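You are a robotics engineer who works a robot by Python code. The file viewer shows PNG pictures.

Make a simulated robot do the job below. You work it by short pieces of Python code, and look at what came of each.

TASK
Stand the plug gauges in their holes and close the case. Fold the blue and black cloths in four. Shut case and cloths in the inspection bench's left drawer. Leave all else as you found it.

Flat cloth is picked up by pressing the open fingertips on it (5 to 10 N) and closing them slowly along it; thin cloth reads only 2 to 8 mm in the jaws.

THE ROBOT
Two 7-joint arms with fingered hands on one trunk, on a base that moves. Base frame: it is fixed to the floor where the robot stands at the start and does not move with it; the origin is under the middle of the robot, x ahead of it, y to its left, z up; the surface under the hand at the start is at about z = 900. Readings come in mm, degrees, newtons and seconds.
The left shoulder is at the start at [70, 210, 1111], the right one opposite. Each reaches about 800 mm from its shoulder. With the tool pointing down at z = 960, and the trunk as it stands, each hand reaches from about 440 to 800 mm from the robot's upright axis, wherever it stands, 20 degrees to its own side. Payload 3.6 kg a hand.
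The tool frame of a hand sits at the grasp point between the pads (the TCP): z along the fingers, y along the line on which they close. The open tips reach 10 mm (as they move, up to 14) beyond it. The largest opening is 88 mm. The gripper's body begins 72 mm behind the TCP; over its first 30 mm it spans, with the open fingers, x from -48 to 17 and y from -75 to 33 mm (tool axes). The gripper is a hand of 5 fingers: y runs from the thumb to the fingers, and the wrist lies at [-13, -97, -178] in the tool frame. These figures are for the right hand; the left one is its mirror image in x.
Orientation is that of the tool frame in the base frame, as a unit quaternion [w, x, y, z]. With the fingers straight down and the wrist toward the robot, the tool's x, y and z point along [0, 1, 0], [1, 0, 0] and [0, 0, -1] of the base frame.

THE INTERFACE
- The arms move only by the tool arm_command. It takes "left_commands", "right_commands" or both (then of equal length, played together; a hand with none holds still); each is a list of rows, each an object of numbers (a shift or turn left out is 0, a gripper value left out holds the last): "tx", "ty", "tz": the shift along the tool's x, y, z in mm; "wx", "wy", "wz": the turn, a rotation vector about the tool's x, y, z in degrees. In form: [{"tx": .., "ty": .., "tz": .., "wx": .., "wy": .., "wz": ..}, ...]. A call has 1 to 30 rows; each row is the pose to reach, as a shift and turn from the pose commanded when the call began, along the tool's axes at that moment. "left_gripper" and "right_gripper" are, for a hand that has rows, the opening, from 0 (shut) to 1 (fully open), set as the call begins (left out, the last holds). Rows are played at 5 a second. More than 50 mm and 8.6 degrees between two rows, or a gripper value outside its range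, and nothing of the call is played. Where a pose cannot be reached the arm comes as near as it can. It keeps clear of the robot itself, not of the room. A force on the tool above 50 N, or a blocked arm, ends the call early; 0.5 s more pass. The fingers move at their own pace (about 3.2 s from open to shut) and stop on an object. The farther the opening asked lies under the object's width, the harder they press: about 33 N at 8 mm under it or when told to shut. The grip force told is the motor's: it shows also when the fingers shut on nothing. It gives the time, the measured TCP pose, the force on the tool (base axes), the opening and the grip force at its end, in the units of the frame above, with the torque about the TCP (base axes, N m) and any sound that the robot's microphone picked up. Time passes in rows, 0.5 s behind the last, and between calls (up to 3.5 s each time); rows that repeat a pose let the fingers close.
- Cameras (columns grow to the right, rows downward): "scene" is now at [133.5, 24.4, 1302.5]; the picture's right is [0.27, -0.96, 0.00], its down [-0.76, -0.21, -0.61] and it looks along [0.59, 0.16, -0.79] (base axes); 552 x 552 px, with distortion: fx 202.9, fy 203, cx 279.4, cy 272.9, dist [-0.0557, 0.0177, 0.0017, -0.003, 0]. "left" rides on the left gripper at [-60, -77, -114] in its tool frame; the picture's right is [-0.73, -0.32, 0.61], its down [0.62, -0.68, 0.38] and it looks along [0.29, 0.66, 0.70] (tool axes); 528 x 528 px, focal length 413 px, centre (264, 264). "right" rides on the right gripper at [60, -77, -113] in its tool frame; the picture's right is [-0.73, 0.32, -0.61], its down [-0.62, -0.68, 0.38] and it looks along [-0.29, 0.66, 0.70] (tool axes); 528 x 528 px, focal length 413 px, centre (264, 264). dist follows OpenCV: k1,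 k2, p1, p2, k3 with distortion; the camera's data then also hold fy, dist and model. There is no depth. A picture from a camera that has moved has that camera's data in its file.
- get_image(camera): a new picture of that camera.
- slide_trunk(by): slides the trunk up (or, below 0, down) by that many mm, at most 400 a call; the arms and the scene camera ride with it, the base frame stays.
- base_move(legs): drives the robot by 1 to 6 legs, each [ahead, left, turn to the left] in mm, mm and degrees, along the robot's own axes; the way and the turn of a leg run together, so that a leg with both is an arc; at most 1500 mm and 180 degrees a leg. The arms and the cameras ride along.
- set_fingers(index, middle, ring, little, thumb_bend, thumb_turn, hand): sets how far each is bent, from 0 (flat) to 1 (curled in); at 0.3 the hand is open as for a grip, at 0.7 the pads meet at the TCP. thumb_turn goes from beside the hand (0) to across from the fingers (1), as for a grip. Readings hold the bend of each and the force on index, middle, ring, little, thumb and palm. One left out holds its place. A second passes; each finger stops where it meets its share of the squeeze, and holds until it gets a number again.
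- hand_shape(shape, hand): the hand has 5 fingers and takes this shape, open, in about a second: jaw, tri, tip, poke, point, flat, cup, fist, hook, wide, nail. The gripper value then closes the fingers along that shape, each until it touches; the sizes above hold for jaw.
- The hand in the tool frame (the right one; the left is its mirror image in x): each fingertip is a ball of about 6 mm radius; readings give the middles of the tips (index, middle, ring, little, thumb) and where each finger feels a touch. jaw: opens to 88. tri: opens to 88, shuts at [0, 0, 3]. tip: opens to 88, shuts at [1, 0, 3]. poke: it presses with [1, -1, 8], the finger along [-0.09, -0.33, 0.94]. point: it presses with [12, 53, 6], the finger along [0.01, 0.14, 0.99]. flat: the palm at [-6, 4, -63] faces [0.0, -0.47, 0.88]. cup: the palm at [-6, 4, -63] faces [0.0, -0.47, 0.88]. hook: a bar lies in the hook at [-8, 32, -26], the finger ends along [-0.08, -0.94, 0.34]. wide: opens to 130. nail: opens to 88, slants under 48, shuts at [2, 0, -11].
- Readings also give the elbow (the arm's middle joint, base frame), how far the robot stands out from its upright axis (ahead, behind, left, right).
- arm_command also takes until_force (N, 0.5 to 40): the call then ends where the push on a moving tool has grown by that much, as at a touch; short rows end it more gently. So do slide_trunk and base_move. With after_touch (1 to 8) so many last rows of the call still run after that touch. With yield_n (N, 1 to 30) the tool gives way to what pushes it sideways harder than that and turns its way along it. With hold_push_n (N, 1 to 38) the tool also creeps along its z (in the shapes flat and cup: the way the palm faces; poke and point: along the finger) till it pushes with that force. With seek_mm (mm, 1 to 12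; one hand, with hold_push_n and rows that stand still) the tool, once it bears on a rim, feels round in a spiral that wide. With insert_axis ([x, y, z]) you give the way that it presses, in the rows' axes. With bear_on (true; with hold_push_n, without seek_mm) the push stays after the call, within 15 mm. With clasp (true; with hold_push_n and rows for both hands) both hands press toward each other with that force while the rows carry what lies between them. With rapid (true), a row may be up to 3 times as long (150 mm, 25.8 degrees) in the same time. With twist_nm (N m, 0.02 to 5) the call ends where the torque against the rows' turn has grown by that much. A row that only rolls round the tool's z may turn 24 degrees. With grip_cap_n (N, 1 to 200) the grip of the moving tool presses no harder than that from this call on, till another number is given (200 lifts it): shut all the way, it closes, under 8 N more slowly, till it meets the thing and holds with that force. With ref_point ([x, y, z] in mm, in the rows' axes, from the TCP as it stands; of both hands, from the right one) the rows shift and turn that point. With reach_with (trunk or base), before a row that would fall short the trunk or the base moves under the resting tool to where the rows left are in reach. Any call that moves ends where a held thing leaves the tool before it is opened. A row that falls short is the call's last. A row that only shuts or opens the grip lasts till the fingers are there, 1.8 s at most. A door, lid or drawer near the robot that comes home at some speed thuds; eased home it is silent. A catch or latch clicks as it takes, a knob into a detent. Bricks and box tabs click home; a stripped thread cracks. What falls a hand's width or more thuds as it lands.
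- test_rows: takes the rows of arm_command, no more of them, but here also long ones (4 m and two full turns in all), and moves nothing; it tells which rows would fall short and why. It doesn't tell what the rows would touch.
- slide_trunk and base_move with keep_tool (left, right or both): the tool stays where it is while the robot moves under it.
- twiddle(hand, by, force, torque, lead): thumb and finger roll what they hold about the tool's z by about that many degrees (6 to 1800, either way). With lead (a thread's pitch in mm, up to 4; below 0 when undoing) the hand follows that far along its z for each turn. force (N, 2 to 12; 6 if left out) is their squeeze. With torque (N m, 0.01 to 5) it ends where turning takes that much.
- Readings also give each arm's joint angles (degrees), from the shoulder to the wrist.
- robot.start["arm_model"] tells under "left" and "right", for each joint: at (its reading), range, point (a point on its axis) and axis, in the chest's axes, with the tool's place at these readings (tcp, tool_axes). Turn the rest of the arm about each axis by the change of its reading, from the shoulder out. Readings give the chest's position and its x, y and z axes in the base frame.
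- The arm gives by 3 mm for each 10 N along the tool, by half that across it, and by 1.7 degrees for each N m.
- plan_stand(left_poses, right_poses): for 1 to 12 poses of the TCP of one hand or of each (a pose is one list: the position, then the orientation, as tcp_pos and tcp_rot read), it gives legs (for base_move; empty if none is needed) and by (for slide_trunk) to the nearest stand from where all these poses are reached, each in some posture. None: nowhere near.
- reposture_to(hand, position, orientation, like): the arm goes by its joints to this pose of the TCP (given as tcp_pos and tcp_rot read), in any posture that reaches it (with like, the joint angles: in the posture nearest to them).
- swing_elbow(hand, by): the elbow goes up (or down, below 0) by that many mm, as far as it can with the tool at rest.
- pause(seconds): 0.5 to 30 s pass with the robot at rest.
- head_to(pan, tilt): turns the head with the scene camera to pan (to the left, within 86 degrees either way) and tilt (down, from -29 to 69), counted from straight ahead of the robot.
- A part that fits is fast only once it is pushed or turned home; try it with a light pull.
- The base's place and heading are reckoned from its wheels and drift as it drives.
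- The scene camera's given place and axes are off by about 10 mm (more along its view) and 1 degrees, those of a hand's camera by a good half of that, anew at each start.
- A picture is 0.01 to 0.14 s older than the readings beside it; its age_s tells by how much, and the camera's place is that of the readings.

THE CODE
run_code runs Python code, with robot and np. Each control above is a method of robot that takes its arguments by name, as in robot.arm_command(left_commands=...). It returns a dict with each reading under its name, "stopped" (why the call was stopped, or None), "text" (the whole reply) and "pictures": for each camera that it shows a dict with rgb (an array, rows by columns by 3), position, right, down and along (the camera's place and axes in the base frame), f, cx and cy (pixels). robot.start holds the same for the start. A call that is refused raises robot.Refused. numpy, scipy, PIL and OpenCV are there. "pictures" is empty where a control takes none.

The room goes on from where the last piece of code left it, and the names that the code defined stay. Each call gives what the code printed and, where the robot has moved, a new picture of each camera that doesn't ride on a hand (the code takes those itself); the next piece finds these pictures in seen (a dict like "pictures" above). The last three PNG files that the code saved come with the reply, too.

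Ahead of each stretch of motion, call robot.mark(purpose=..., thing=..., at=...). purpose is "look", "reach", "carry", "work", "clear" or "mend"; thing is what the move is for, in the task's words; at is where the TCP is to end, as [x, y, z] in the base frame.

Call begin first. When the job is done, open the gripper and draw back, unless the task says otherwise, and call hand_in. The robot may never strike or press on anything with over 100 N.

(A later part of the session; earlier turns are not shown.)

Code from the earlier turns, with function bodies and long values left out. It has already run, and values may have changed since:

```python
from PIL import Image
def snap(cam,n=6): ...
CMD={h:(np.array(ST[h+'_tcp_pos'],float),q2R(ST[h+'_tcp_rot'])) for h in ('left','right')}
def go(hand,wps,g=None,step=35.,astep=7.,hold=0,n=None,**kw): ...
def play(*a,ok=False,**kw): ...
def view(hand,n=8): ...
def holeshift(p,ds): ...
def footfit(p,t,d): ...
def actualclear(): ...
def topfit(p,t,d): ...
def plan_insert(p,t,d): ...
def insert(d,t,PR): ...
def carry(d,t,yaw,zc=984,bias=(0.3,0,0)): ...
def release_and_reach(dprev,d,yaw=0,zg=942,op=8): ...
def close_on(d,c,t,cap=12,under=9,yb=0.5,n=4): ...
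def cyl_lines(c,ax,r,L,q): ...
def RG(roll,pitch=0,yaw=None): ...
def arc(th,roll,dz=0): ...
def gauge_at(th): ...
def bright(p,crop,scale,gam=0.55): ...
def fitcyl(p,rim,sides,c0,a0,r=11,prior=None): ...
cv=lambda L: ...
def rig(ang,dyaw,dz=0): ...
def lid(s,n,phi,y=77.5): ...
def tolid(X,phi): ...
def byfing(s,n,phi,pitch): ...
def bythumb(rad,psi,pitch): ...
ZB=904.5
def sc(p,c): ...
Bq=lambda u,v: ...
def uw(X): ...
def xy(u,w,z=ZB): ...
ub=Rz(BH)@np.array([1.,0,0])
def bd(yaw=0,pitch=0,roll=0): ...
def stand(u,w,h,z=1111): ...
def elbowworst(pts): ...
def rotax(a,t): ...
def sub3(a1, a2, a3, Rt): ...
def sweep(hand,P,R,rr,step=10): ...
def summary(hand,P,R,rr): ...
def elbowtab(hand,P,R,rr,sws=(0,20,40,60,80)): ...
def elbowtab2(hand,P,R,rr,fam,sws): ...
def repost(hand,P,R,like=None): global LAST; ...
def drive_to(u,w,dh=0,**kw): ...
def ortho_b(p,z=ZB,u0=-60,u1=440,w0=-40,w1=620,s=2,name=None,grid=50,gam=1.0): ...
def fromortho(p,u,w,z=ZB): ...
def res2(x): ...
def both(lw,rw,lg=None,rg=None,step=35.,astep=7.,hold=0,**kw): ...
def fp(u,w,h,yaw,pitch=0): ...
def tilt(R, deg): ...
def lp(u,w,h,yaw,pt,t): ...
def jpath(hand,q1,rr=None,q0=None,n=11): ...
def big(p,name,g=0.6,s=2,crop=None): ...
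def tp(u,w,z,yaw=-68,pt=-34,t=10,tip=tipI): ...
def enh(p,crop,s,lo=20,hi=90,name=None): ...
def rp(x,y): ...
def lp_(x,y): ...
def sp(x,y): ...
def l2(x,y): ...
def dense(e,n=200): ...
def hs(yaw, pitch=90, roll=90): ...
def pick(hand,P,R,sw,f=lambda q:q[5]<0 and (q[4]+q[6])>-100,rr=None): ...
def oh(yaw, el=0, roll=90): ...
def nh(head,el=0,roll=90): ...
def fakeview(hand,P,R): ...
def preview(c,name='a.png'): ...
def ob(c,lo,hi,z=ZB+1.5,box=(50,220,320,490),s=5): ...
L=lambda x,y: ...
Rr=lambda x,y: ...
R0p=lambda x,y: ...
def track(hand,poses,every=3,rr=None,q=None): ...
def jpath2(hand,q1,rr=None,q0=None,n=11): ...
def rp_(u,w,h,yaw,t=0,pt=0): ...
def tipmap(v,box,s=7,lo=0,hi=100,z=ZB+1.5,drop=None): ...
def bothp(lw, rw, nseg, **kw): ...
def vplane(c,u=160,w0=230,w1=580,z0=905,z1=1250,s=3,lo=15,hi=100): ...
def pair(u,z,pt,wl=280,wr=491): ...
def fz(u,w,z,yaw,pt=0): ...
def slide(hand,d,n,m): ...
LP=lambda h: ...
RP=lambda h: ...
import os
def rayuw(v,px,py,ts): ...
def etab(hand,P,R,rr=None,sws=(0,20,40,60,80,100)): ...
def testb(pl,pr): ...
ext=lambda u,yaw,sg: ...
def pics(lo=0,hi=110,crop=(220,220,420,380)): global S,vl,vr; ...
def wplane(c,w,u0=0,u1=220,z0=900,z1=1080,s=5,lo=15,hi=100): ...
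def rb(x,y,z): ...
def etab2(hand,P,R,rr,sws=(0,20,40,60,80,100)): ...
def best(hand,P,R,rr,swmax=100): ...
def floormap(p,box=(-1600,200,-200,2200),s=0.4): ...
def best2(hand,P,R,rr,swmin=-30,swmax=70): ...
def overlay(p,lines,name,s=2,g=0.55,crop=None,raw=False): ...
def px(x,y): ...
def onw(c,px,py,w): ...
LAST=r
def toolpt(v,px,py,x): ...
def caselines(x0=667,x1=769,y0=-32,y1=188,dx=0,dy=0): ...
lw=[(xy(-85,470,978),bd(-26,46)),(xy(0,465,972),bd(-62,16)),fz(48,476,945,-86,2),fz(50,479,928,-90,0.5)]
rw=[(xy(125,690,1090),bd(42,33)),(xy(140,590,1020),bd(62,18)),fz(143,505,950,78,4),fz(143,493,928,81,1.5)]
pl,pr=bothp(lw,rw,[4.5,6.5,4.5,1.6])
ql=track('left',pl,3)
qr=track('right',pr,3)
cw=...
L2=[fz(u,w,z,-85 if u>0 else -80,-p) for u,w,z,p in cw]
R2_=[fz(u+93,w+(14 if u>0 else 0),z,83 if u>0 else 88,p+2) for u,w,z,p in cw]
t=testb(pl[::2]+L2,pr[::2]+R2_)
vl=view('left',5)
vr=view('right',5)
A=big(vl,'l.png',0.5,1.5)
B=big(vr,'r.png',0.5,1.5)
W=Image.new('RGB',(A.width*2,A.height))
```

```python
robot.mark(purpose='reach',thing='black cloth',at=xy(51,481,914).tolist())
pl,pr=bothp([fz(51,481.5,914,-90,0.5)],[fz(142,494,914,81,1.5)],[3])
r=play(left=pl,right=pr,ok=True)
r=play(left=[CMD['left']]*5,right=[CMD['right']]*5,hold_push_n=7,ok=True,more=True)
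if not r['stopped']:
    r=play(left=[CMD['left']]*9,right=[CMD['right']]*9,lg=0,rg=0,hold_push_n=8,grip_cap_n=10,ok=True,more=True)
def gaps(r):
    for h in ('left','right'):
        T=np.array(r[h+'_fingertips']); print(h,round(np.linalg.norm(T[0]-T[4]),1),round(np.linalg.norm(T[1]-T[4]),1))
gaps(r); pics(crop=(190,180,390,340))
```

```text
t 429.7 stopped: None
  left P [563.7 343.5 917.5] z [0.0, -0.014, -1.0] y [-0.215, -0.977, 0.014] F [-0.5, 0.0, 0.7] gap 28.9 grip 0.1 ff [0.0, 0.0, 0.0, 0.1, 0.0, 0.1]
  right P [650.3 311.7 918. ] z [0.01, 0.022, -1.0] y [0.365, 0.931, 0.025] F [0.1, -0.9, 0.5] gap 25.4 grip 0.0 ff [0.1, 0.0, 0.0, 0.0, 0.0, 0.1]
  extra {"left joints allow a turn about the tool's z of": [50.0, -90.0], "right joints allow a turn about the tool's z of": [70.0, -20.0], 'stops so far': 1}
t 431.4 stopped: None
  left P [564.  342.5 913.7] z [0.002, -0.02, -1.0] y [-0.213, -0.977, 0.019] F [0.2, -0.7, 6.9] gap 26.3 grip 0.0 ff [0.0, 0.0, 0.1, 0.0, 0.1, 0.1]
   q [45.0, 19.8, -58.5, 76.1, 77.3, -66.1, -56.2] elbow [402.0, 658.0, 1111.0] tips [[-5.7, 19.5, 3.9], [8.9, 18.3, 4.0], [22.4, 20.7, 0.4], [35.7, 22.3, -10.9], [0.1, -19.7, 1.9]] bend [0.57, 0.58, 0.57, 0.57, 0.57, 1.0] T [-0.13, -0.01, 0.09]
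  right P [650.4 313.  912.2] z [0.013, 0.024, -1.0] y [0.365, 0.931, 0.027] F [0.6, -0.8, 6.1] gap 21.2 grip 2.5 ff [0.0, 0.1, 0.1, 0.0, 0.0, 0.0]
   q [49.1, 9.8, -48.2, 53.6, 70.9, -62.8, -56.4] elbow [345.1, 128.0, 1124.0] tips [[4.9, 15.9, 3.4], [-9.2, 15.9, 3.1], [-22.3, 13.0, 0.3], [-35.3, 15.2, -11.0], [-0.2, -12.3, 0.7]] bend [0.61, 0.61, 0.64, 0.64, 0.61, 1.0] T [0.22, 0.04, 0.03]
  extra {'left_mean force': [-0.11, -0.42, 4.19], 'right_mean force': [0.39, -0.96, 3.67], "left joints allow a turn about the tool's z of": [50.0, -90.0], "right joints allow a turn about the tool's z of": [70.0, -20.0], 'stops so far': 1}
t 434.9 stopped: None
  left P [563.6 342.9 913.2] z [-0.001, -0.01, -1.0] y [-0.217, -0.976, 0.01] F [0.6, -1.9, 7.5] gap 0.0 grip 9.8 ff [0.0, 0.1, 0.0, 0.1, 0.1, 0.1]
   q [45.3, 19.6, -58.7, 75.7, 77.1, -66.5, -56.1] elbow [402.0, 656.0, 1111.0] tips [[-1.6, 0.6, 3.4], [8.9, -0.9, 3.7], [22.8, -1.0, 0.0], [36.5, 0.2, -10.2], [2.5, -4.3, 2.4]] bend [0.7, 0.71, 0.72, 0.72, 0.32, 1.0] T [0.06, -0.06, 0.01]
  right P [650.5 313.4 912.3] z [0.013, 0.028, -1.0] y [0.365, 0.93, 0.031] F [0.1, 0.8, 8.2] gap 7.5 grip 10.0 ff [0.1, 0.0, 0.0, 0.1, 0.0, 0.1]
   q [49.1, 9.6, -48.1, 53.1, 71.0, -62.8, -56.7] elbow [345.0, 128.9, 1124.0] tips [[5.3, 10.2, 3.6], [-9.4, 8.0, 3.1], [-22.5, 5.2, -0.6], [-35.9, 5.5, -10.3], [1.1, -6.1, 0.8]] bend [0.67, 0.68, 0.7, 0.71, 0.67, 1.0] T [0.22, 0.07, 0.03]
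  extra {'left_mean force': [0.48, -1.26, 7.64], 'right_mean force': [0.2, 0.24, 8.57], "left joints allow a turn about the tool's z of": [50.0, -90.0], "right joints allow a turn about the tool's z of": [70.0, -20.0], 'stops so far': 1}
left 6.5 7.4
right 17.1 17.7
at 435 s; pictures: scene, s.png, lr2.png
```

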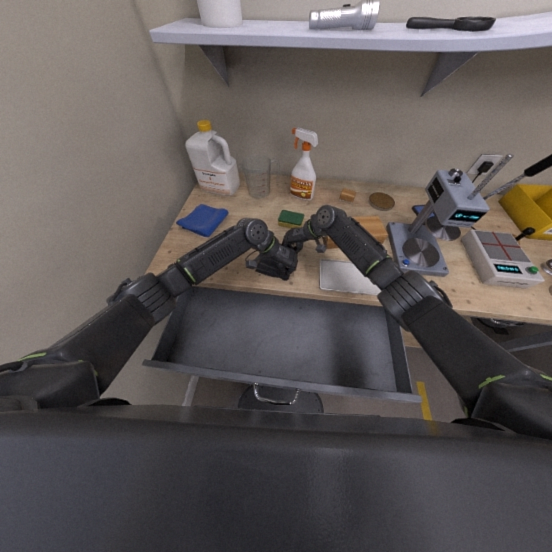

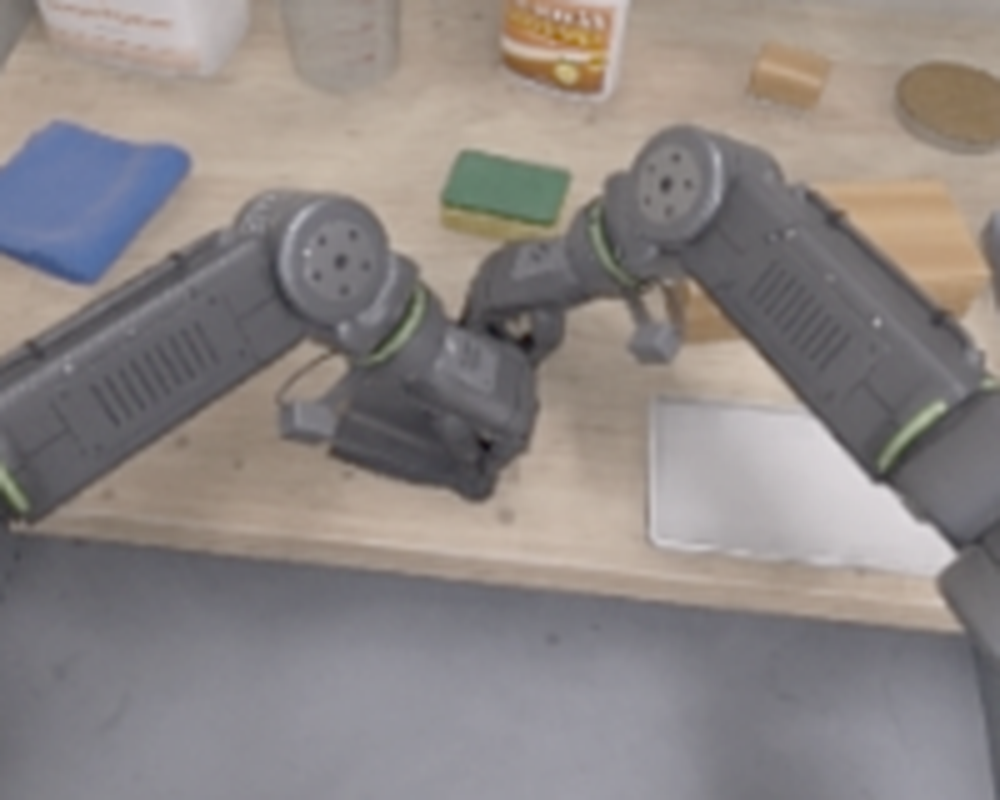

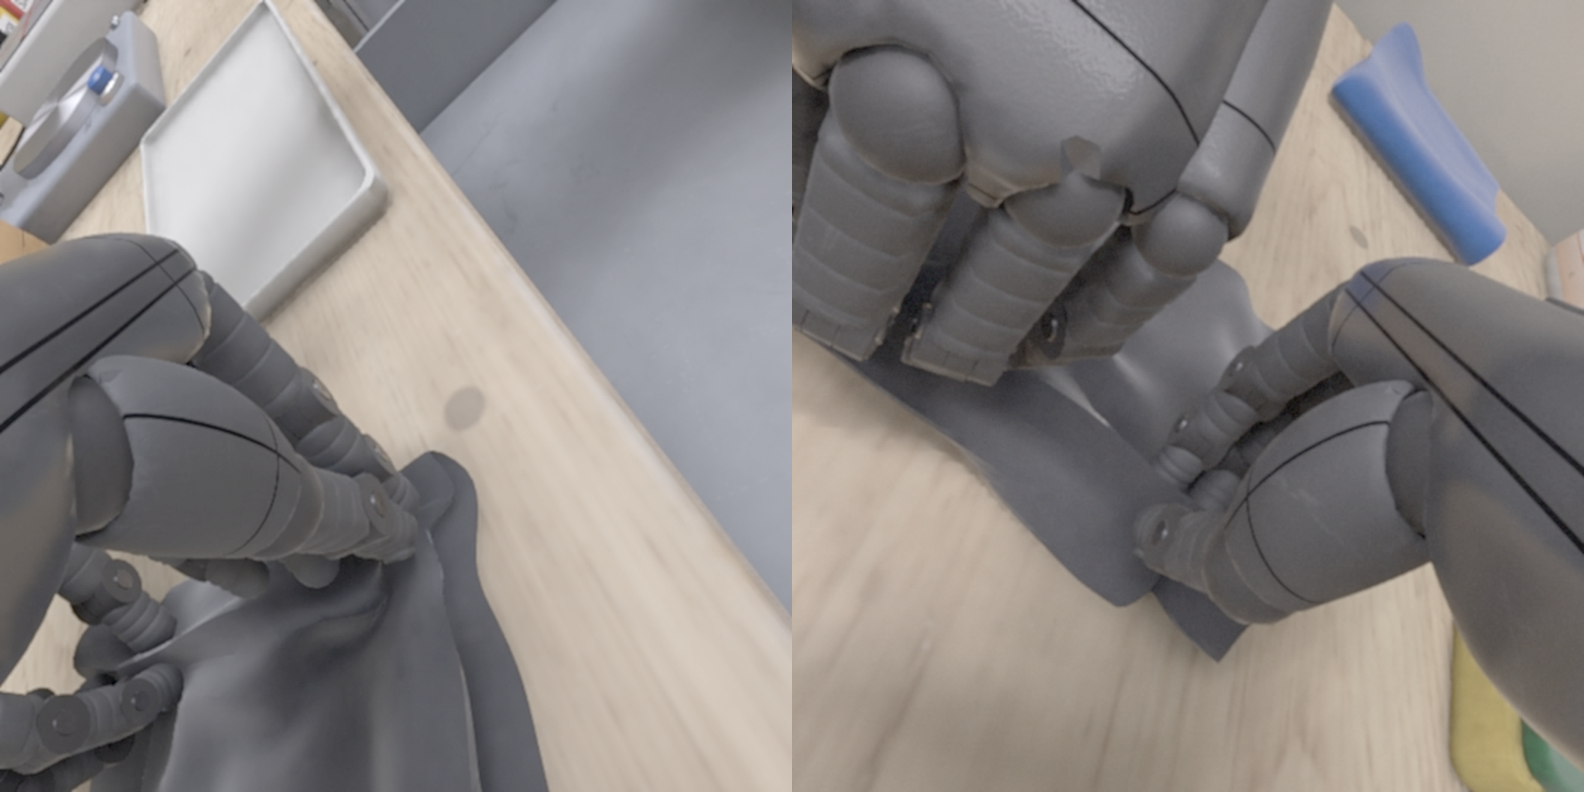

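```python
robot.mark(purpose='mend',thing='black cloth',at=xy(52,468,925).tolist())
r=go('left',[fz(51,481,922,-90,1),fz(52,470,926,-90,3)],g=0.36,n=6,ok=True,more=True)
vl=view('left',5); vr=view('right',5)
A=tipmap(vl,(10,210,390,590),s=4,hi=110,z=ZB+5); B=tipmap(vr,(10,210,360,560),s=4,hi=110,z=ZB+5)
W=Image.new('RGB',(A.width*2,A.height)); W.paste(A,(0,0)); W.paste(B,(A.width,0)); W.save('lr.png')
big(vl,'l.png',0.5,2)
```

```text
t 436.5 stopped: None
  left P [566.1 355.5 926.6] z [-0.012, -0.053, -0.999] y [-0.207, -0.977, 0.054] F [0.3, -0.6, 0.4] gap 32.8 grip 0.1 ff [0.0, 0.1, 0.0, 0.1, 0.0, 0.1]
   q [44.5, 22.3, -56.5, 78.5, 79.8, -67.1, -56.9] elbow [400.0, 672.0, 1112.0] tips [[-5.1, 22.7, 3.1], [9.2, 21.9, 3.1], [23.4, 21.7, -0.3], [35.9, 22.6, -9.7], [-0.5, -23.3, 1.7]] bend [0.56, 0.56, 0.56, 0.56, 0.55, 1.0] T [0.08, 0.08, -0.03]
  extra {"left joints allow a turn about the tool's z of": [50.0, -90.0], 'stops so far': 1}
at 437 s; pictures: scene, lr.png, l.png
```

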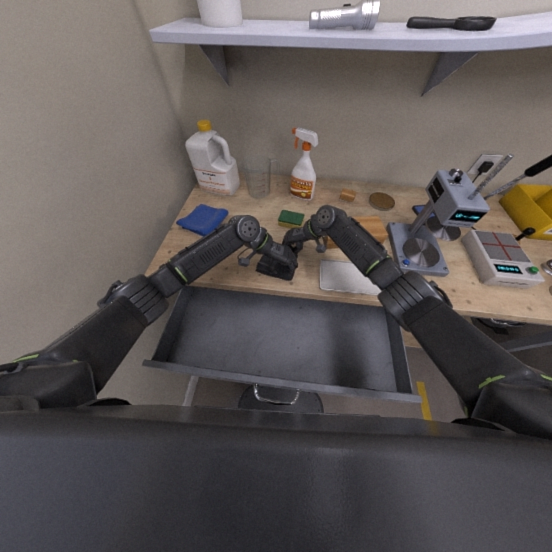

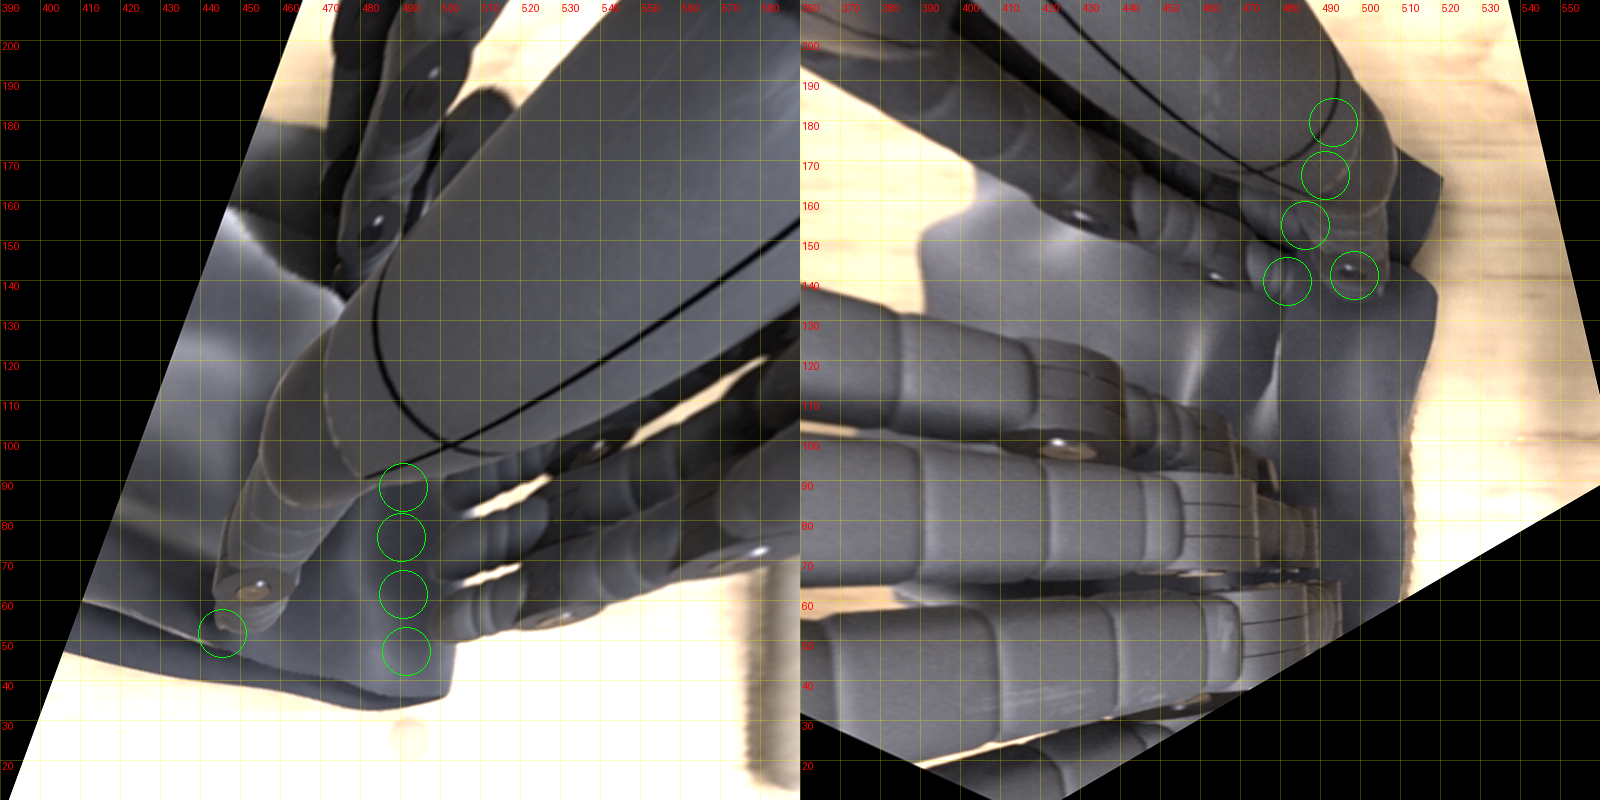

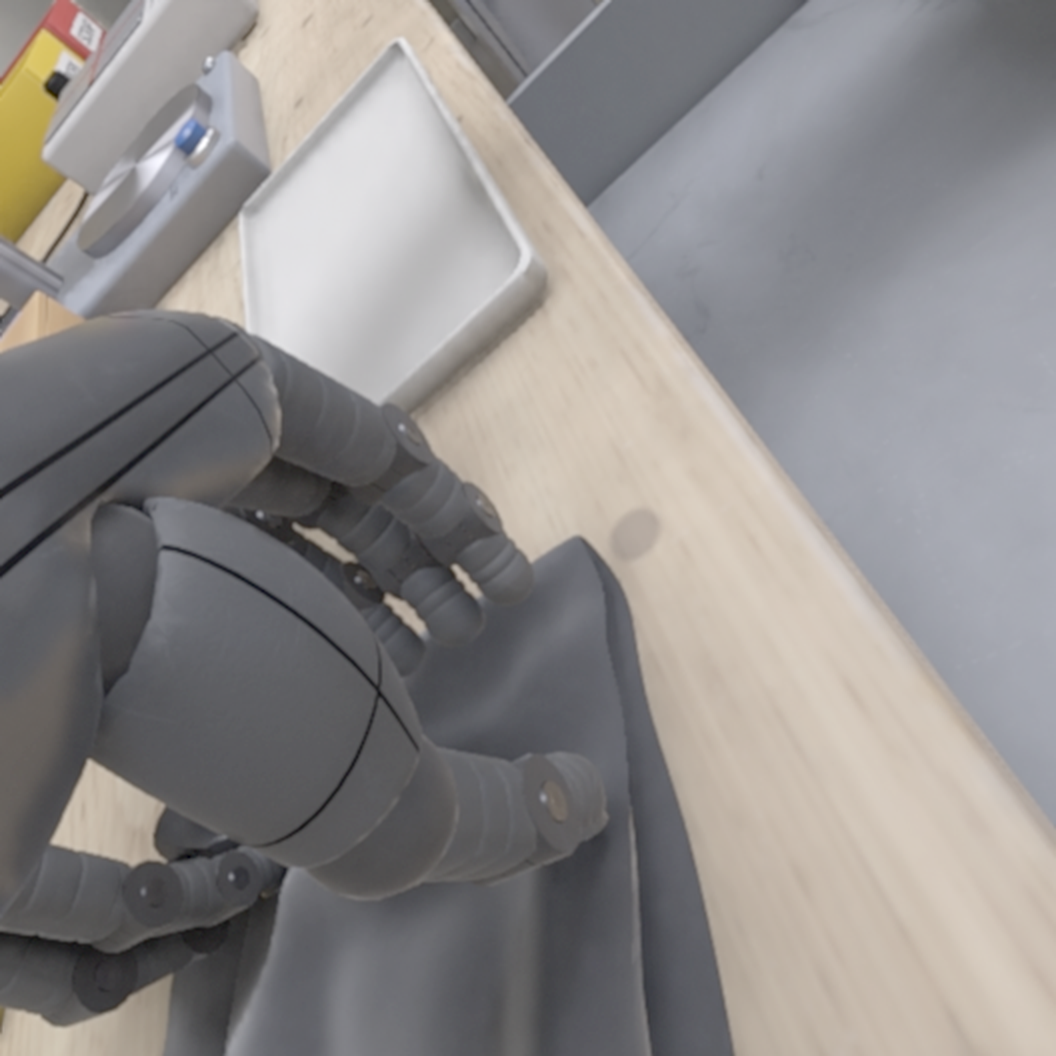

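```python
T0=np.array(LAST['left_ft_torque']); F0=np.array(LAST['left_contact_force'])
r=go('left',[fz(55,476,913.5,-90,3.5)],n=3,ok=True)
r=play(left=[CMD['left']]*5,hold_push_n=7,ok=True,more=True)
dT=np.array(r['left_ft_torque'])-T0; dF=np.array(r['left_contact_force'])-F0; print('cop toward thumb mm',1000*(dT@ub)/dF[2],dF)
```

```text
NOTE left off by [-0.8  1.1 -2.7]
t 437.7 stopped: None
  left P [567.3 349.7 914.3] z [-0.012, -0.061, -0.998] y [-0.207, -0.976, 0.062] F [-0.1, 0.3, 1.0] gap 32.8 grip 0.0 ff [0.0, 0.2, 0.0, 0.1, 0.1, 0.0]
  extra {"left joints allow a turn about the tool's z of": [50.0, -90.0], 'stops so far': 1}
t 439.1 stopped: None
  left P [567.7 350.  913.1] z [-0.01, -0.059, -0.998] y [-0.207, -0.977, 0.06] F [-1.3, 1.5, 7.7] gap 32.2 grip 0.0 ff [0.0, 0.0, 0.0, 0.0, 0.0, 0.0]
   q [44.0, 20.6, -56.6, 75.1, 79.7, -65.8, -59.2] elbow [399.0, 663.0, 1108.0] tips [[-5.1, 22.7, 3.1], [9.2, 21.9, 3.1], [23.4, 21.7, -0.3], [35.9, 22.6, -9.7], [0.3, -21.8, 2.4]] bend [0.56, 0.56, 0.56, 0.56, 0.55, 1.0] T [0.14, -0.02, 0.09]
  extra {'left_mean force': [-0.72, 1.39, 4.57], 'right_mean force': [0.37, 0.26, 8.14], "left joints allow a turn about the tool's z of": [50.0, -100.0], 'stops so far': 1}
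cop toward thumb mm 10.928415520918444 [-1.6  2.1  7.3]
at 439 s; pictures: scene
```

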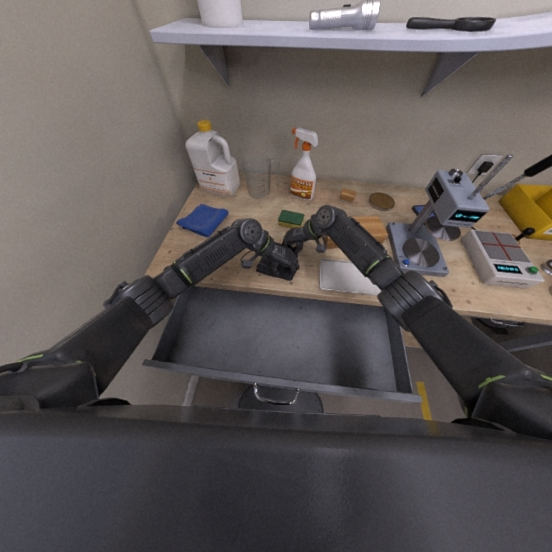

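```python
r=play(left=[CMD['left']]*10,lg=0,hold_push_n=9,grip_cap_n=10,ok=True,more=True)
gaps(r); pics(crop=(190,180,390,340))
```

```text
t 443.0 stopped: None
  left P [568.3 349.  911.2] z [-0.011, -0.063, -0.998] y [-0.207, -0.976, 0.064] F [-0.6, -0.4, 9.9] gap 0.0 grip 10.2 ff [0.0, 0.0, 0.0, 0.0, 0.0, 0.0]
   q [43.9, 20.4, -56.5, 74.6, 79.9, -65.5, -59.9] elbow [398.0, 662.0, 1108.0] tips [[-4.4, 0.9, 3.6], [9.3, 0.8, 2.2], [22.6, -1.1, 0.2], [35.3, 0.6, -9.7], [-0.4, -4.7, 1.4]] bend [0.71, 0.72, 0.72, 0.72, 0.69, 1.0] T [0.06, -0.07, 0.05]
  extra {'left_mean force': [-0.22, -0.54, 7.62], 'right_mean force': [0.46, 0.43, 7.99], "left joints allow a turn about the tool's z of": [50.0, -100.0], 'stops so far': 1}
left 7.2 11.2
right 17.1 17.7
at 443 s; pictures: scene, s.png, lr2.png
```

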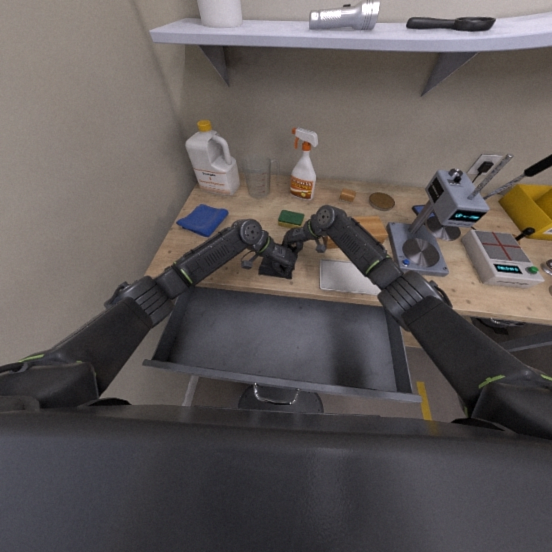

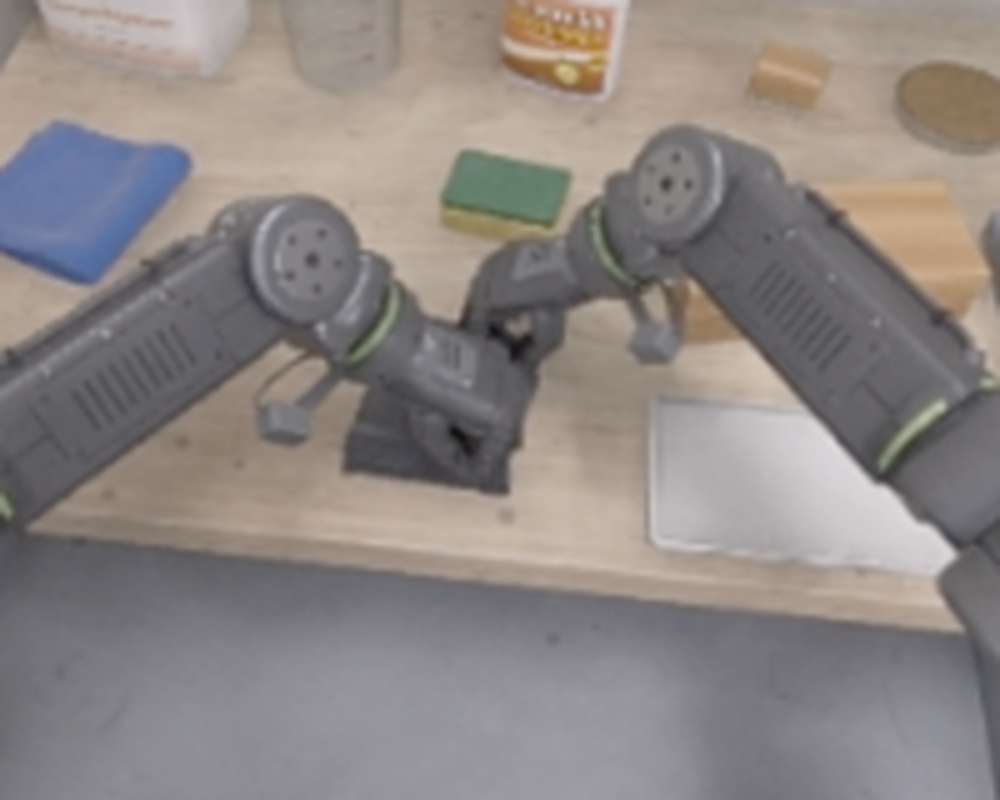

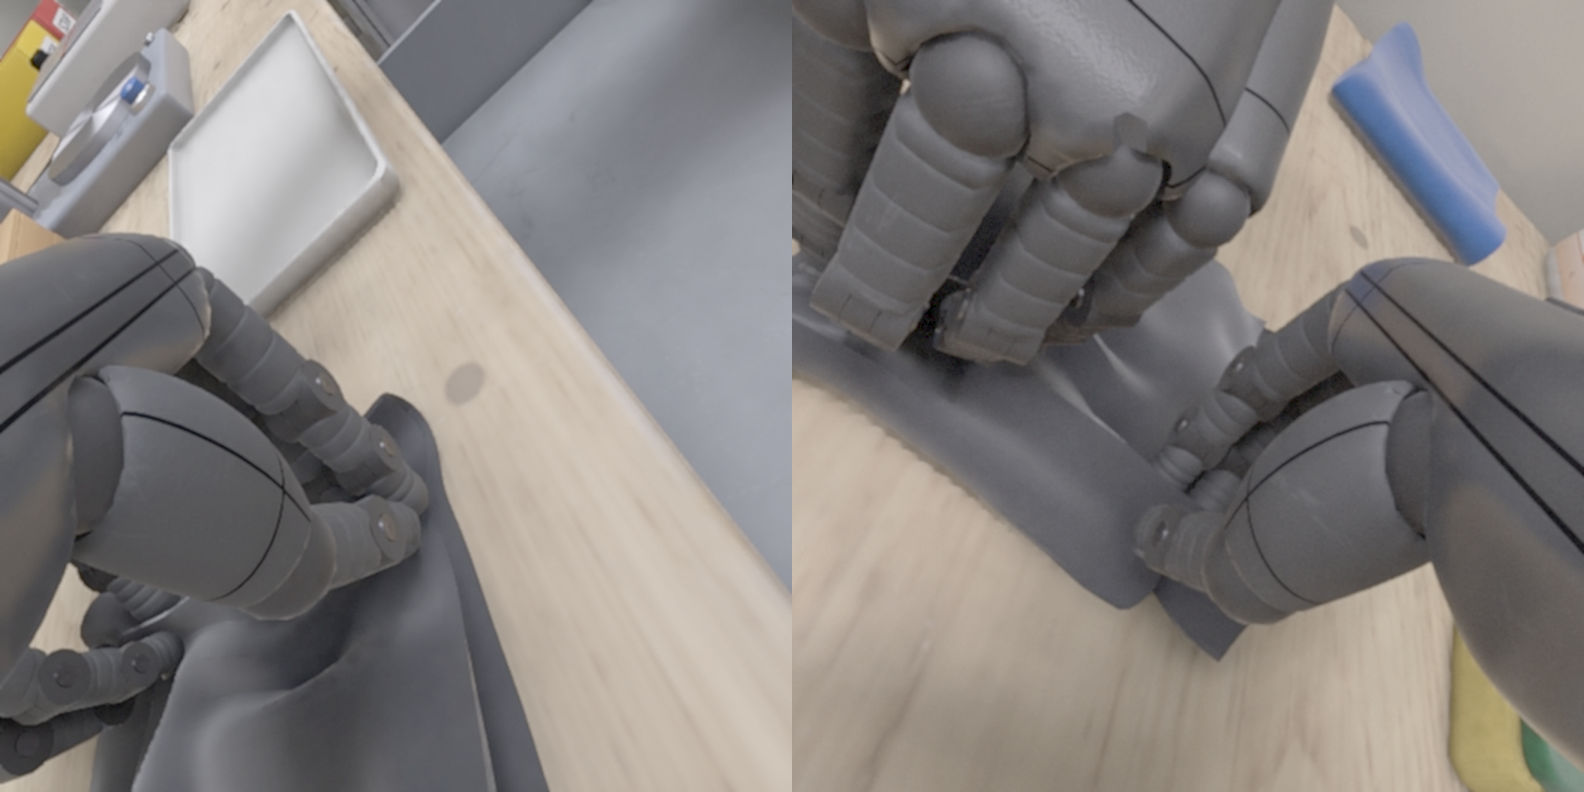

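```python
robot.mark(purpose='mend',thing='black cloth',at=xy(55,480,935).tolist())
print(uw(CMD['right'][0]))
lw=[fz(54,476,924,-90,3),fz(52,478,938,-90,1)]
rw=[fz(142,493,918,81,1.5),fz(142,490,942,81,1.5)]
pl,pr=bothp(lw,rw,[2,4])
r=play(left=pl+[pl[-1]]*2,right=pr+[pr[-1]]*2,lg=0.5,ok=True,more=True)
gaps(r); pics(crop=(190,180,390,340))
A=tipmap(vl,(10,210,390,590),s=4,hi=110,z=ZB+5); B=tipmap(vr,(10,210,360,560),s=4,hi=110,z=ZB+5)
W=Image.new('RGB',(A.width*2,A.height)); W.paste(A,(0,0)); W.paste(B,(A.width,0)); W.save('lr.png')
```

```text
[143.  493.  912.3]
  NOTE left off by [-0.1  0.1 -4.2]
  NOTE right off by [-0.  -1.1 -3.5]
t 445.0 stopped: None
  left P [564.6 347.4 937.3] z [-0.008, -0.017, -1.0] y [-0.209, -0.978, 0.019] F [0.3, 0.1, -0.7] gap 43.9 grip 0.1 ff [0.0, 0.0, 0.0, 0.0, 0.0, 0.0]
   q [46.0, 21.4, -57.3, 80.0, 77.7, -68.7, -52.9] elbow [405.0, 666.0, 1117.0] tips [[-4.6, 27.7, 2.9], [10.2, 28.2, 3.0], [23.4, 28.2, -0.4], [35.7, 29.8, -9.3], [-1.1, -29.8, 2.2]] bend [0.5, 0.5, 0.5, 0.5, 0.5, 1.0] T [-0.07, 0.09, 0.0]
  right P [650.1 315.4 942. ] z [0.004, 0.02, -1.0] y [0.356, 0.934, 0.02] F [-0.3, -1.0, -0.2] gap 6.8 grip 9.8 ff [0.1, 0.0, 0.0, 0.0, 0.1, 0.0]
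   q [50.5, 11.2, -48.2, 58.9, 70.1, -66.6, -51.5] elbow [347.0, 120.0, 1131.0] tips [[5.2, 9.2, 3.1], [-9.4, 8.0, 3.1], [-22.4, 4.1, -0.1], [-35.9, 5.5, -10.3], [1.1, -6.1, 0.8]] bend [0.67, 0.68, 0.71, 0.71, 0.67, 1.0] T [0.17, -0.01, 0.0]
  extra {'left_mean force': [0.13, 0.23, -0.51], 'right_mean force': [0.12, -0.6, -0.58], "left joints allow a turn about the tool's z of": [50.0, -80.0], "right joints allow a turn about the tool's z of": [70.0, -30.0], 'stops so far': 1}
left 57.6 59.1
right 16.0 17.7
at 445 s; pictures: scene, s.png, lr2.png, lr.png
```

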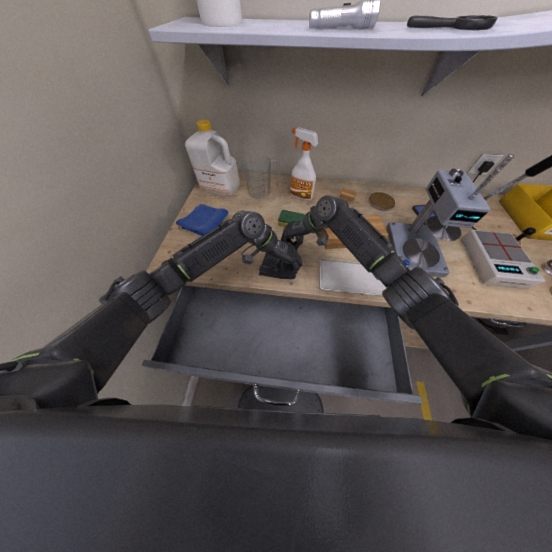

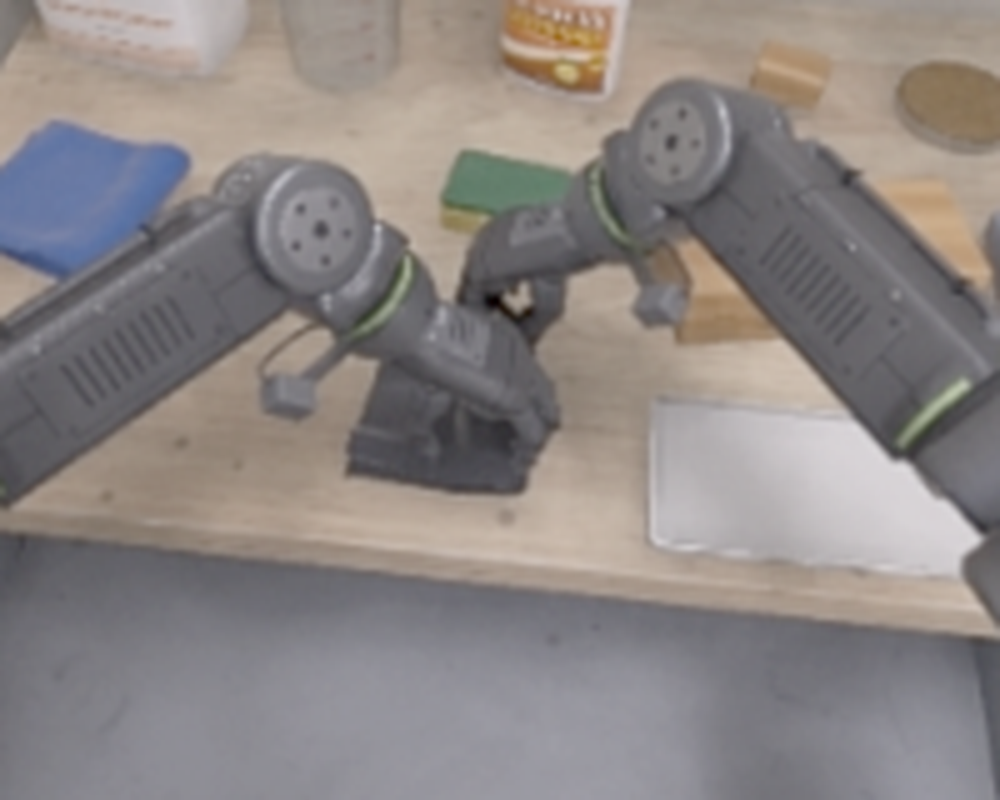

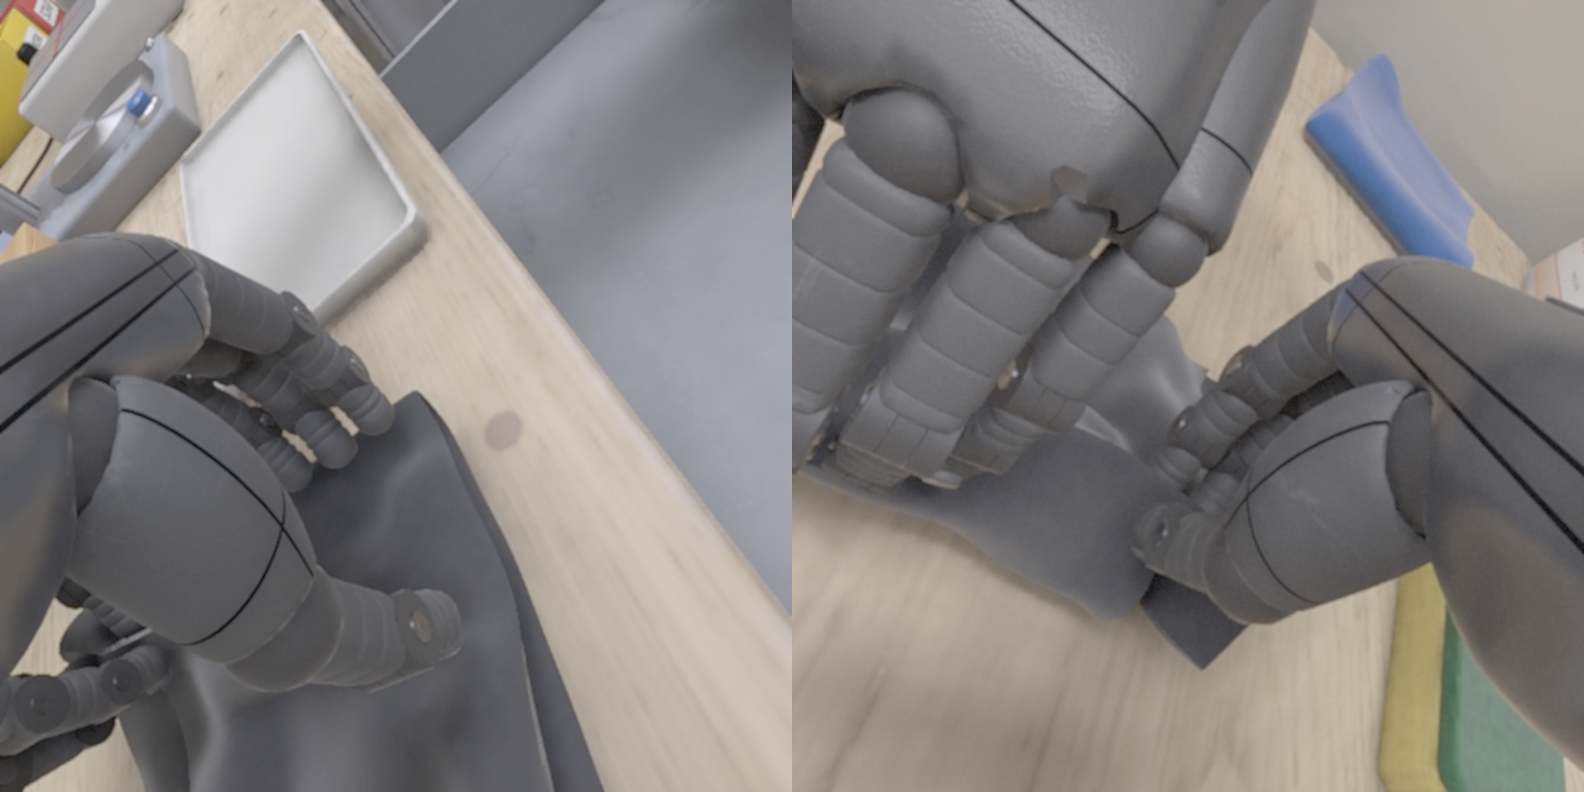

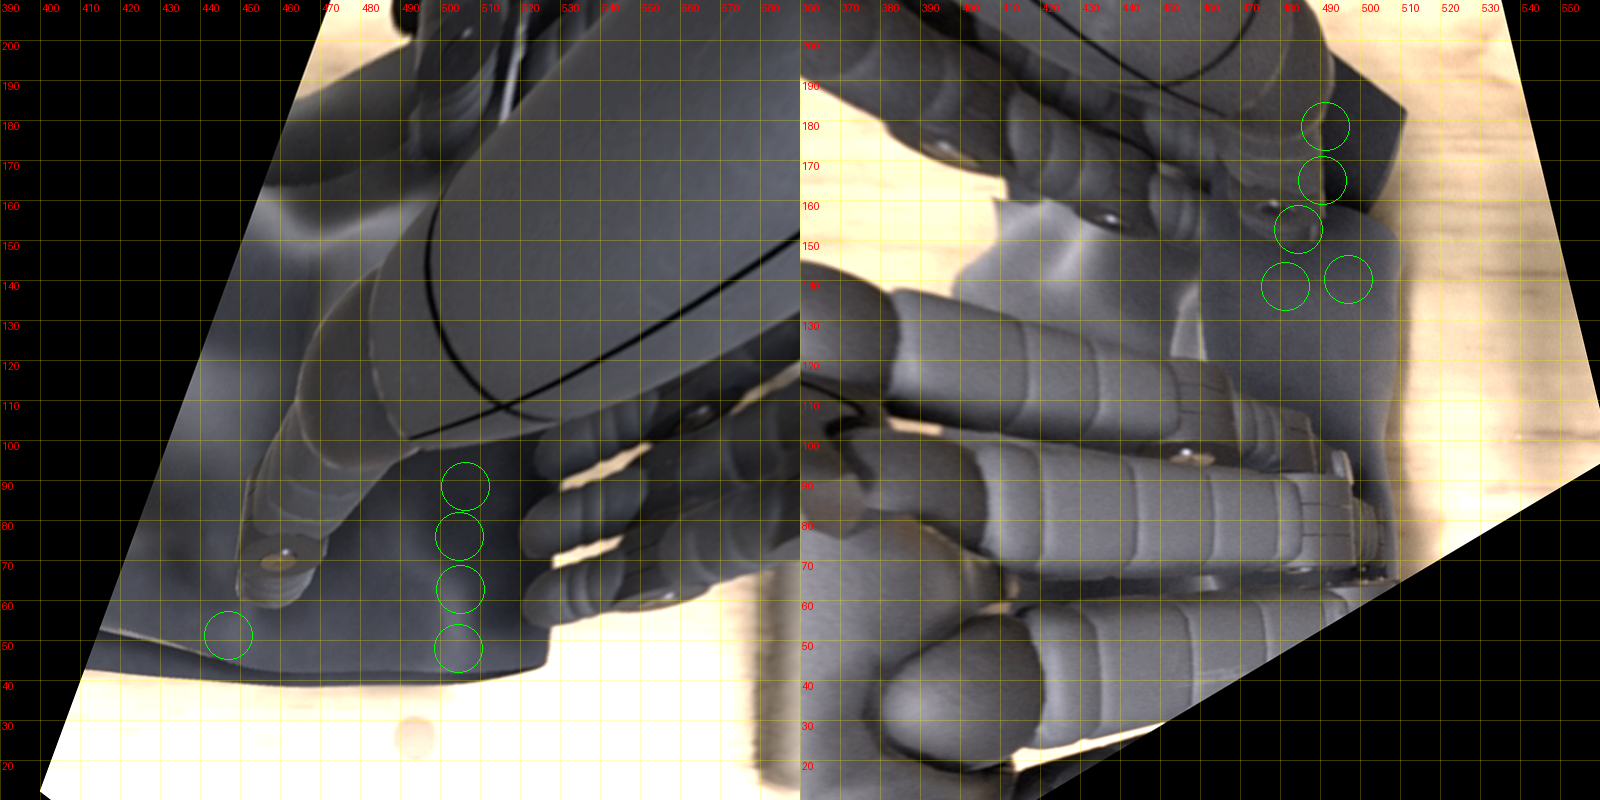

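```python
lw=[fz(48,500,955,-90,-4),fz(45,514,975,-90,-8)]
rw=[fz(142,490,950,82,8),fz(142,492,982,83,15)]
pl,pr=bothp(lw,rw,[2.5,3])
print(testb(pl,pr)[:100])
r=play(left=pl,right=pr,lg=0.6,ok=True,more=True)
gaps(r); pics(crop=(190,180,390,340))
A=tipmap(vl,(10,210,390,590),s=4,hi=110,z=945); B=tipmap(vr,(10,210,380,580),s=4,hi=110,z=945)
W=Image.new('RGB',(A.width*2,A.height)); W.paste(A,(0,0)); W.paste(B,(A.width,0)); W.save('lr.png')
```

```text
every row is in reach
left fingertips at the last pose, as now bent (base frame): [[540.0, 288.0, 96
  NOTE left off by [-0.4  0.  -4.6]
  NOTE right off by [-0.  -1.5 -3.7]
t 446.7 stopped: None
  left P [549.9 313.6 973.9] z [0.023, 0.14, -0.99] y [-0.206, -0.968, -0.142] F [-0.1, -0.9, -0.7] gap 50.6 grip 0.2 ff [0.0, 0.1, 0.0, 0.1, 0.0, 0.0]
   q [59.0, 18.2, -71.6, 83.1, 76.8, -69.8, -36.7] elbow [441.0, 641.0, 1163.0] tips [[-4.6, 32.0, 3.0], [10.4, 31.8, 3.0], [23.6, 32.8, 0.1], [35.8, 34.1, -9.8], [0.4, -33.0, 1.9]] bend [0.46, 0.46, 0.46, 0.46, 0.48, 1.0] T [0.08, 0.03, 0.01]
  right P [649.7 313.1 981.8] z [0.08, 0.238, -0.968] y [0.316, 0.915, 0.251] F [0.4, -0.4, 0.4] gap 6.9 grip 10.3 ff [0.1, 0.0, 0.0, 0.0, 0.1, 0.0]
   q [46.9, 14.8, -40.6, 64.9, 80.1, -66.0, -58.9] elbow [331.0, 100.0, 1120.0] tips [[5.2, 9.2, 3.1], [-9.4, 8.0, 3.1], [-22.4, 4.1, -0.1], [-35.9, 5.5, -10.3], [1.1, -6.1, 0.8]] bend [0.67, 0.67, 0.71, 0.71, 0.67, 1.0] T [0.02, 0.08, 0.04]
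  extra {"left joints allow a turn about the tool's z of": [50.0, -140.0], "right joints allow a turn about the tool's z of": [60.0, -30.0], 'stops so far': 1}
left 65.2 65.6
right 16.0 17.7
at 447 s; pictures: scene, s.png, lr2.png, lr.png
```

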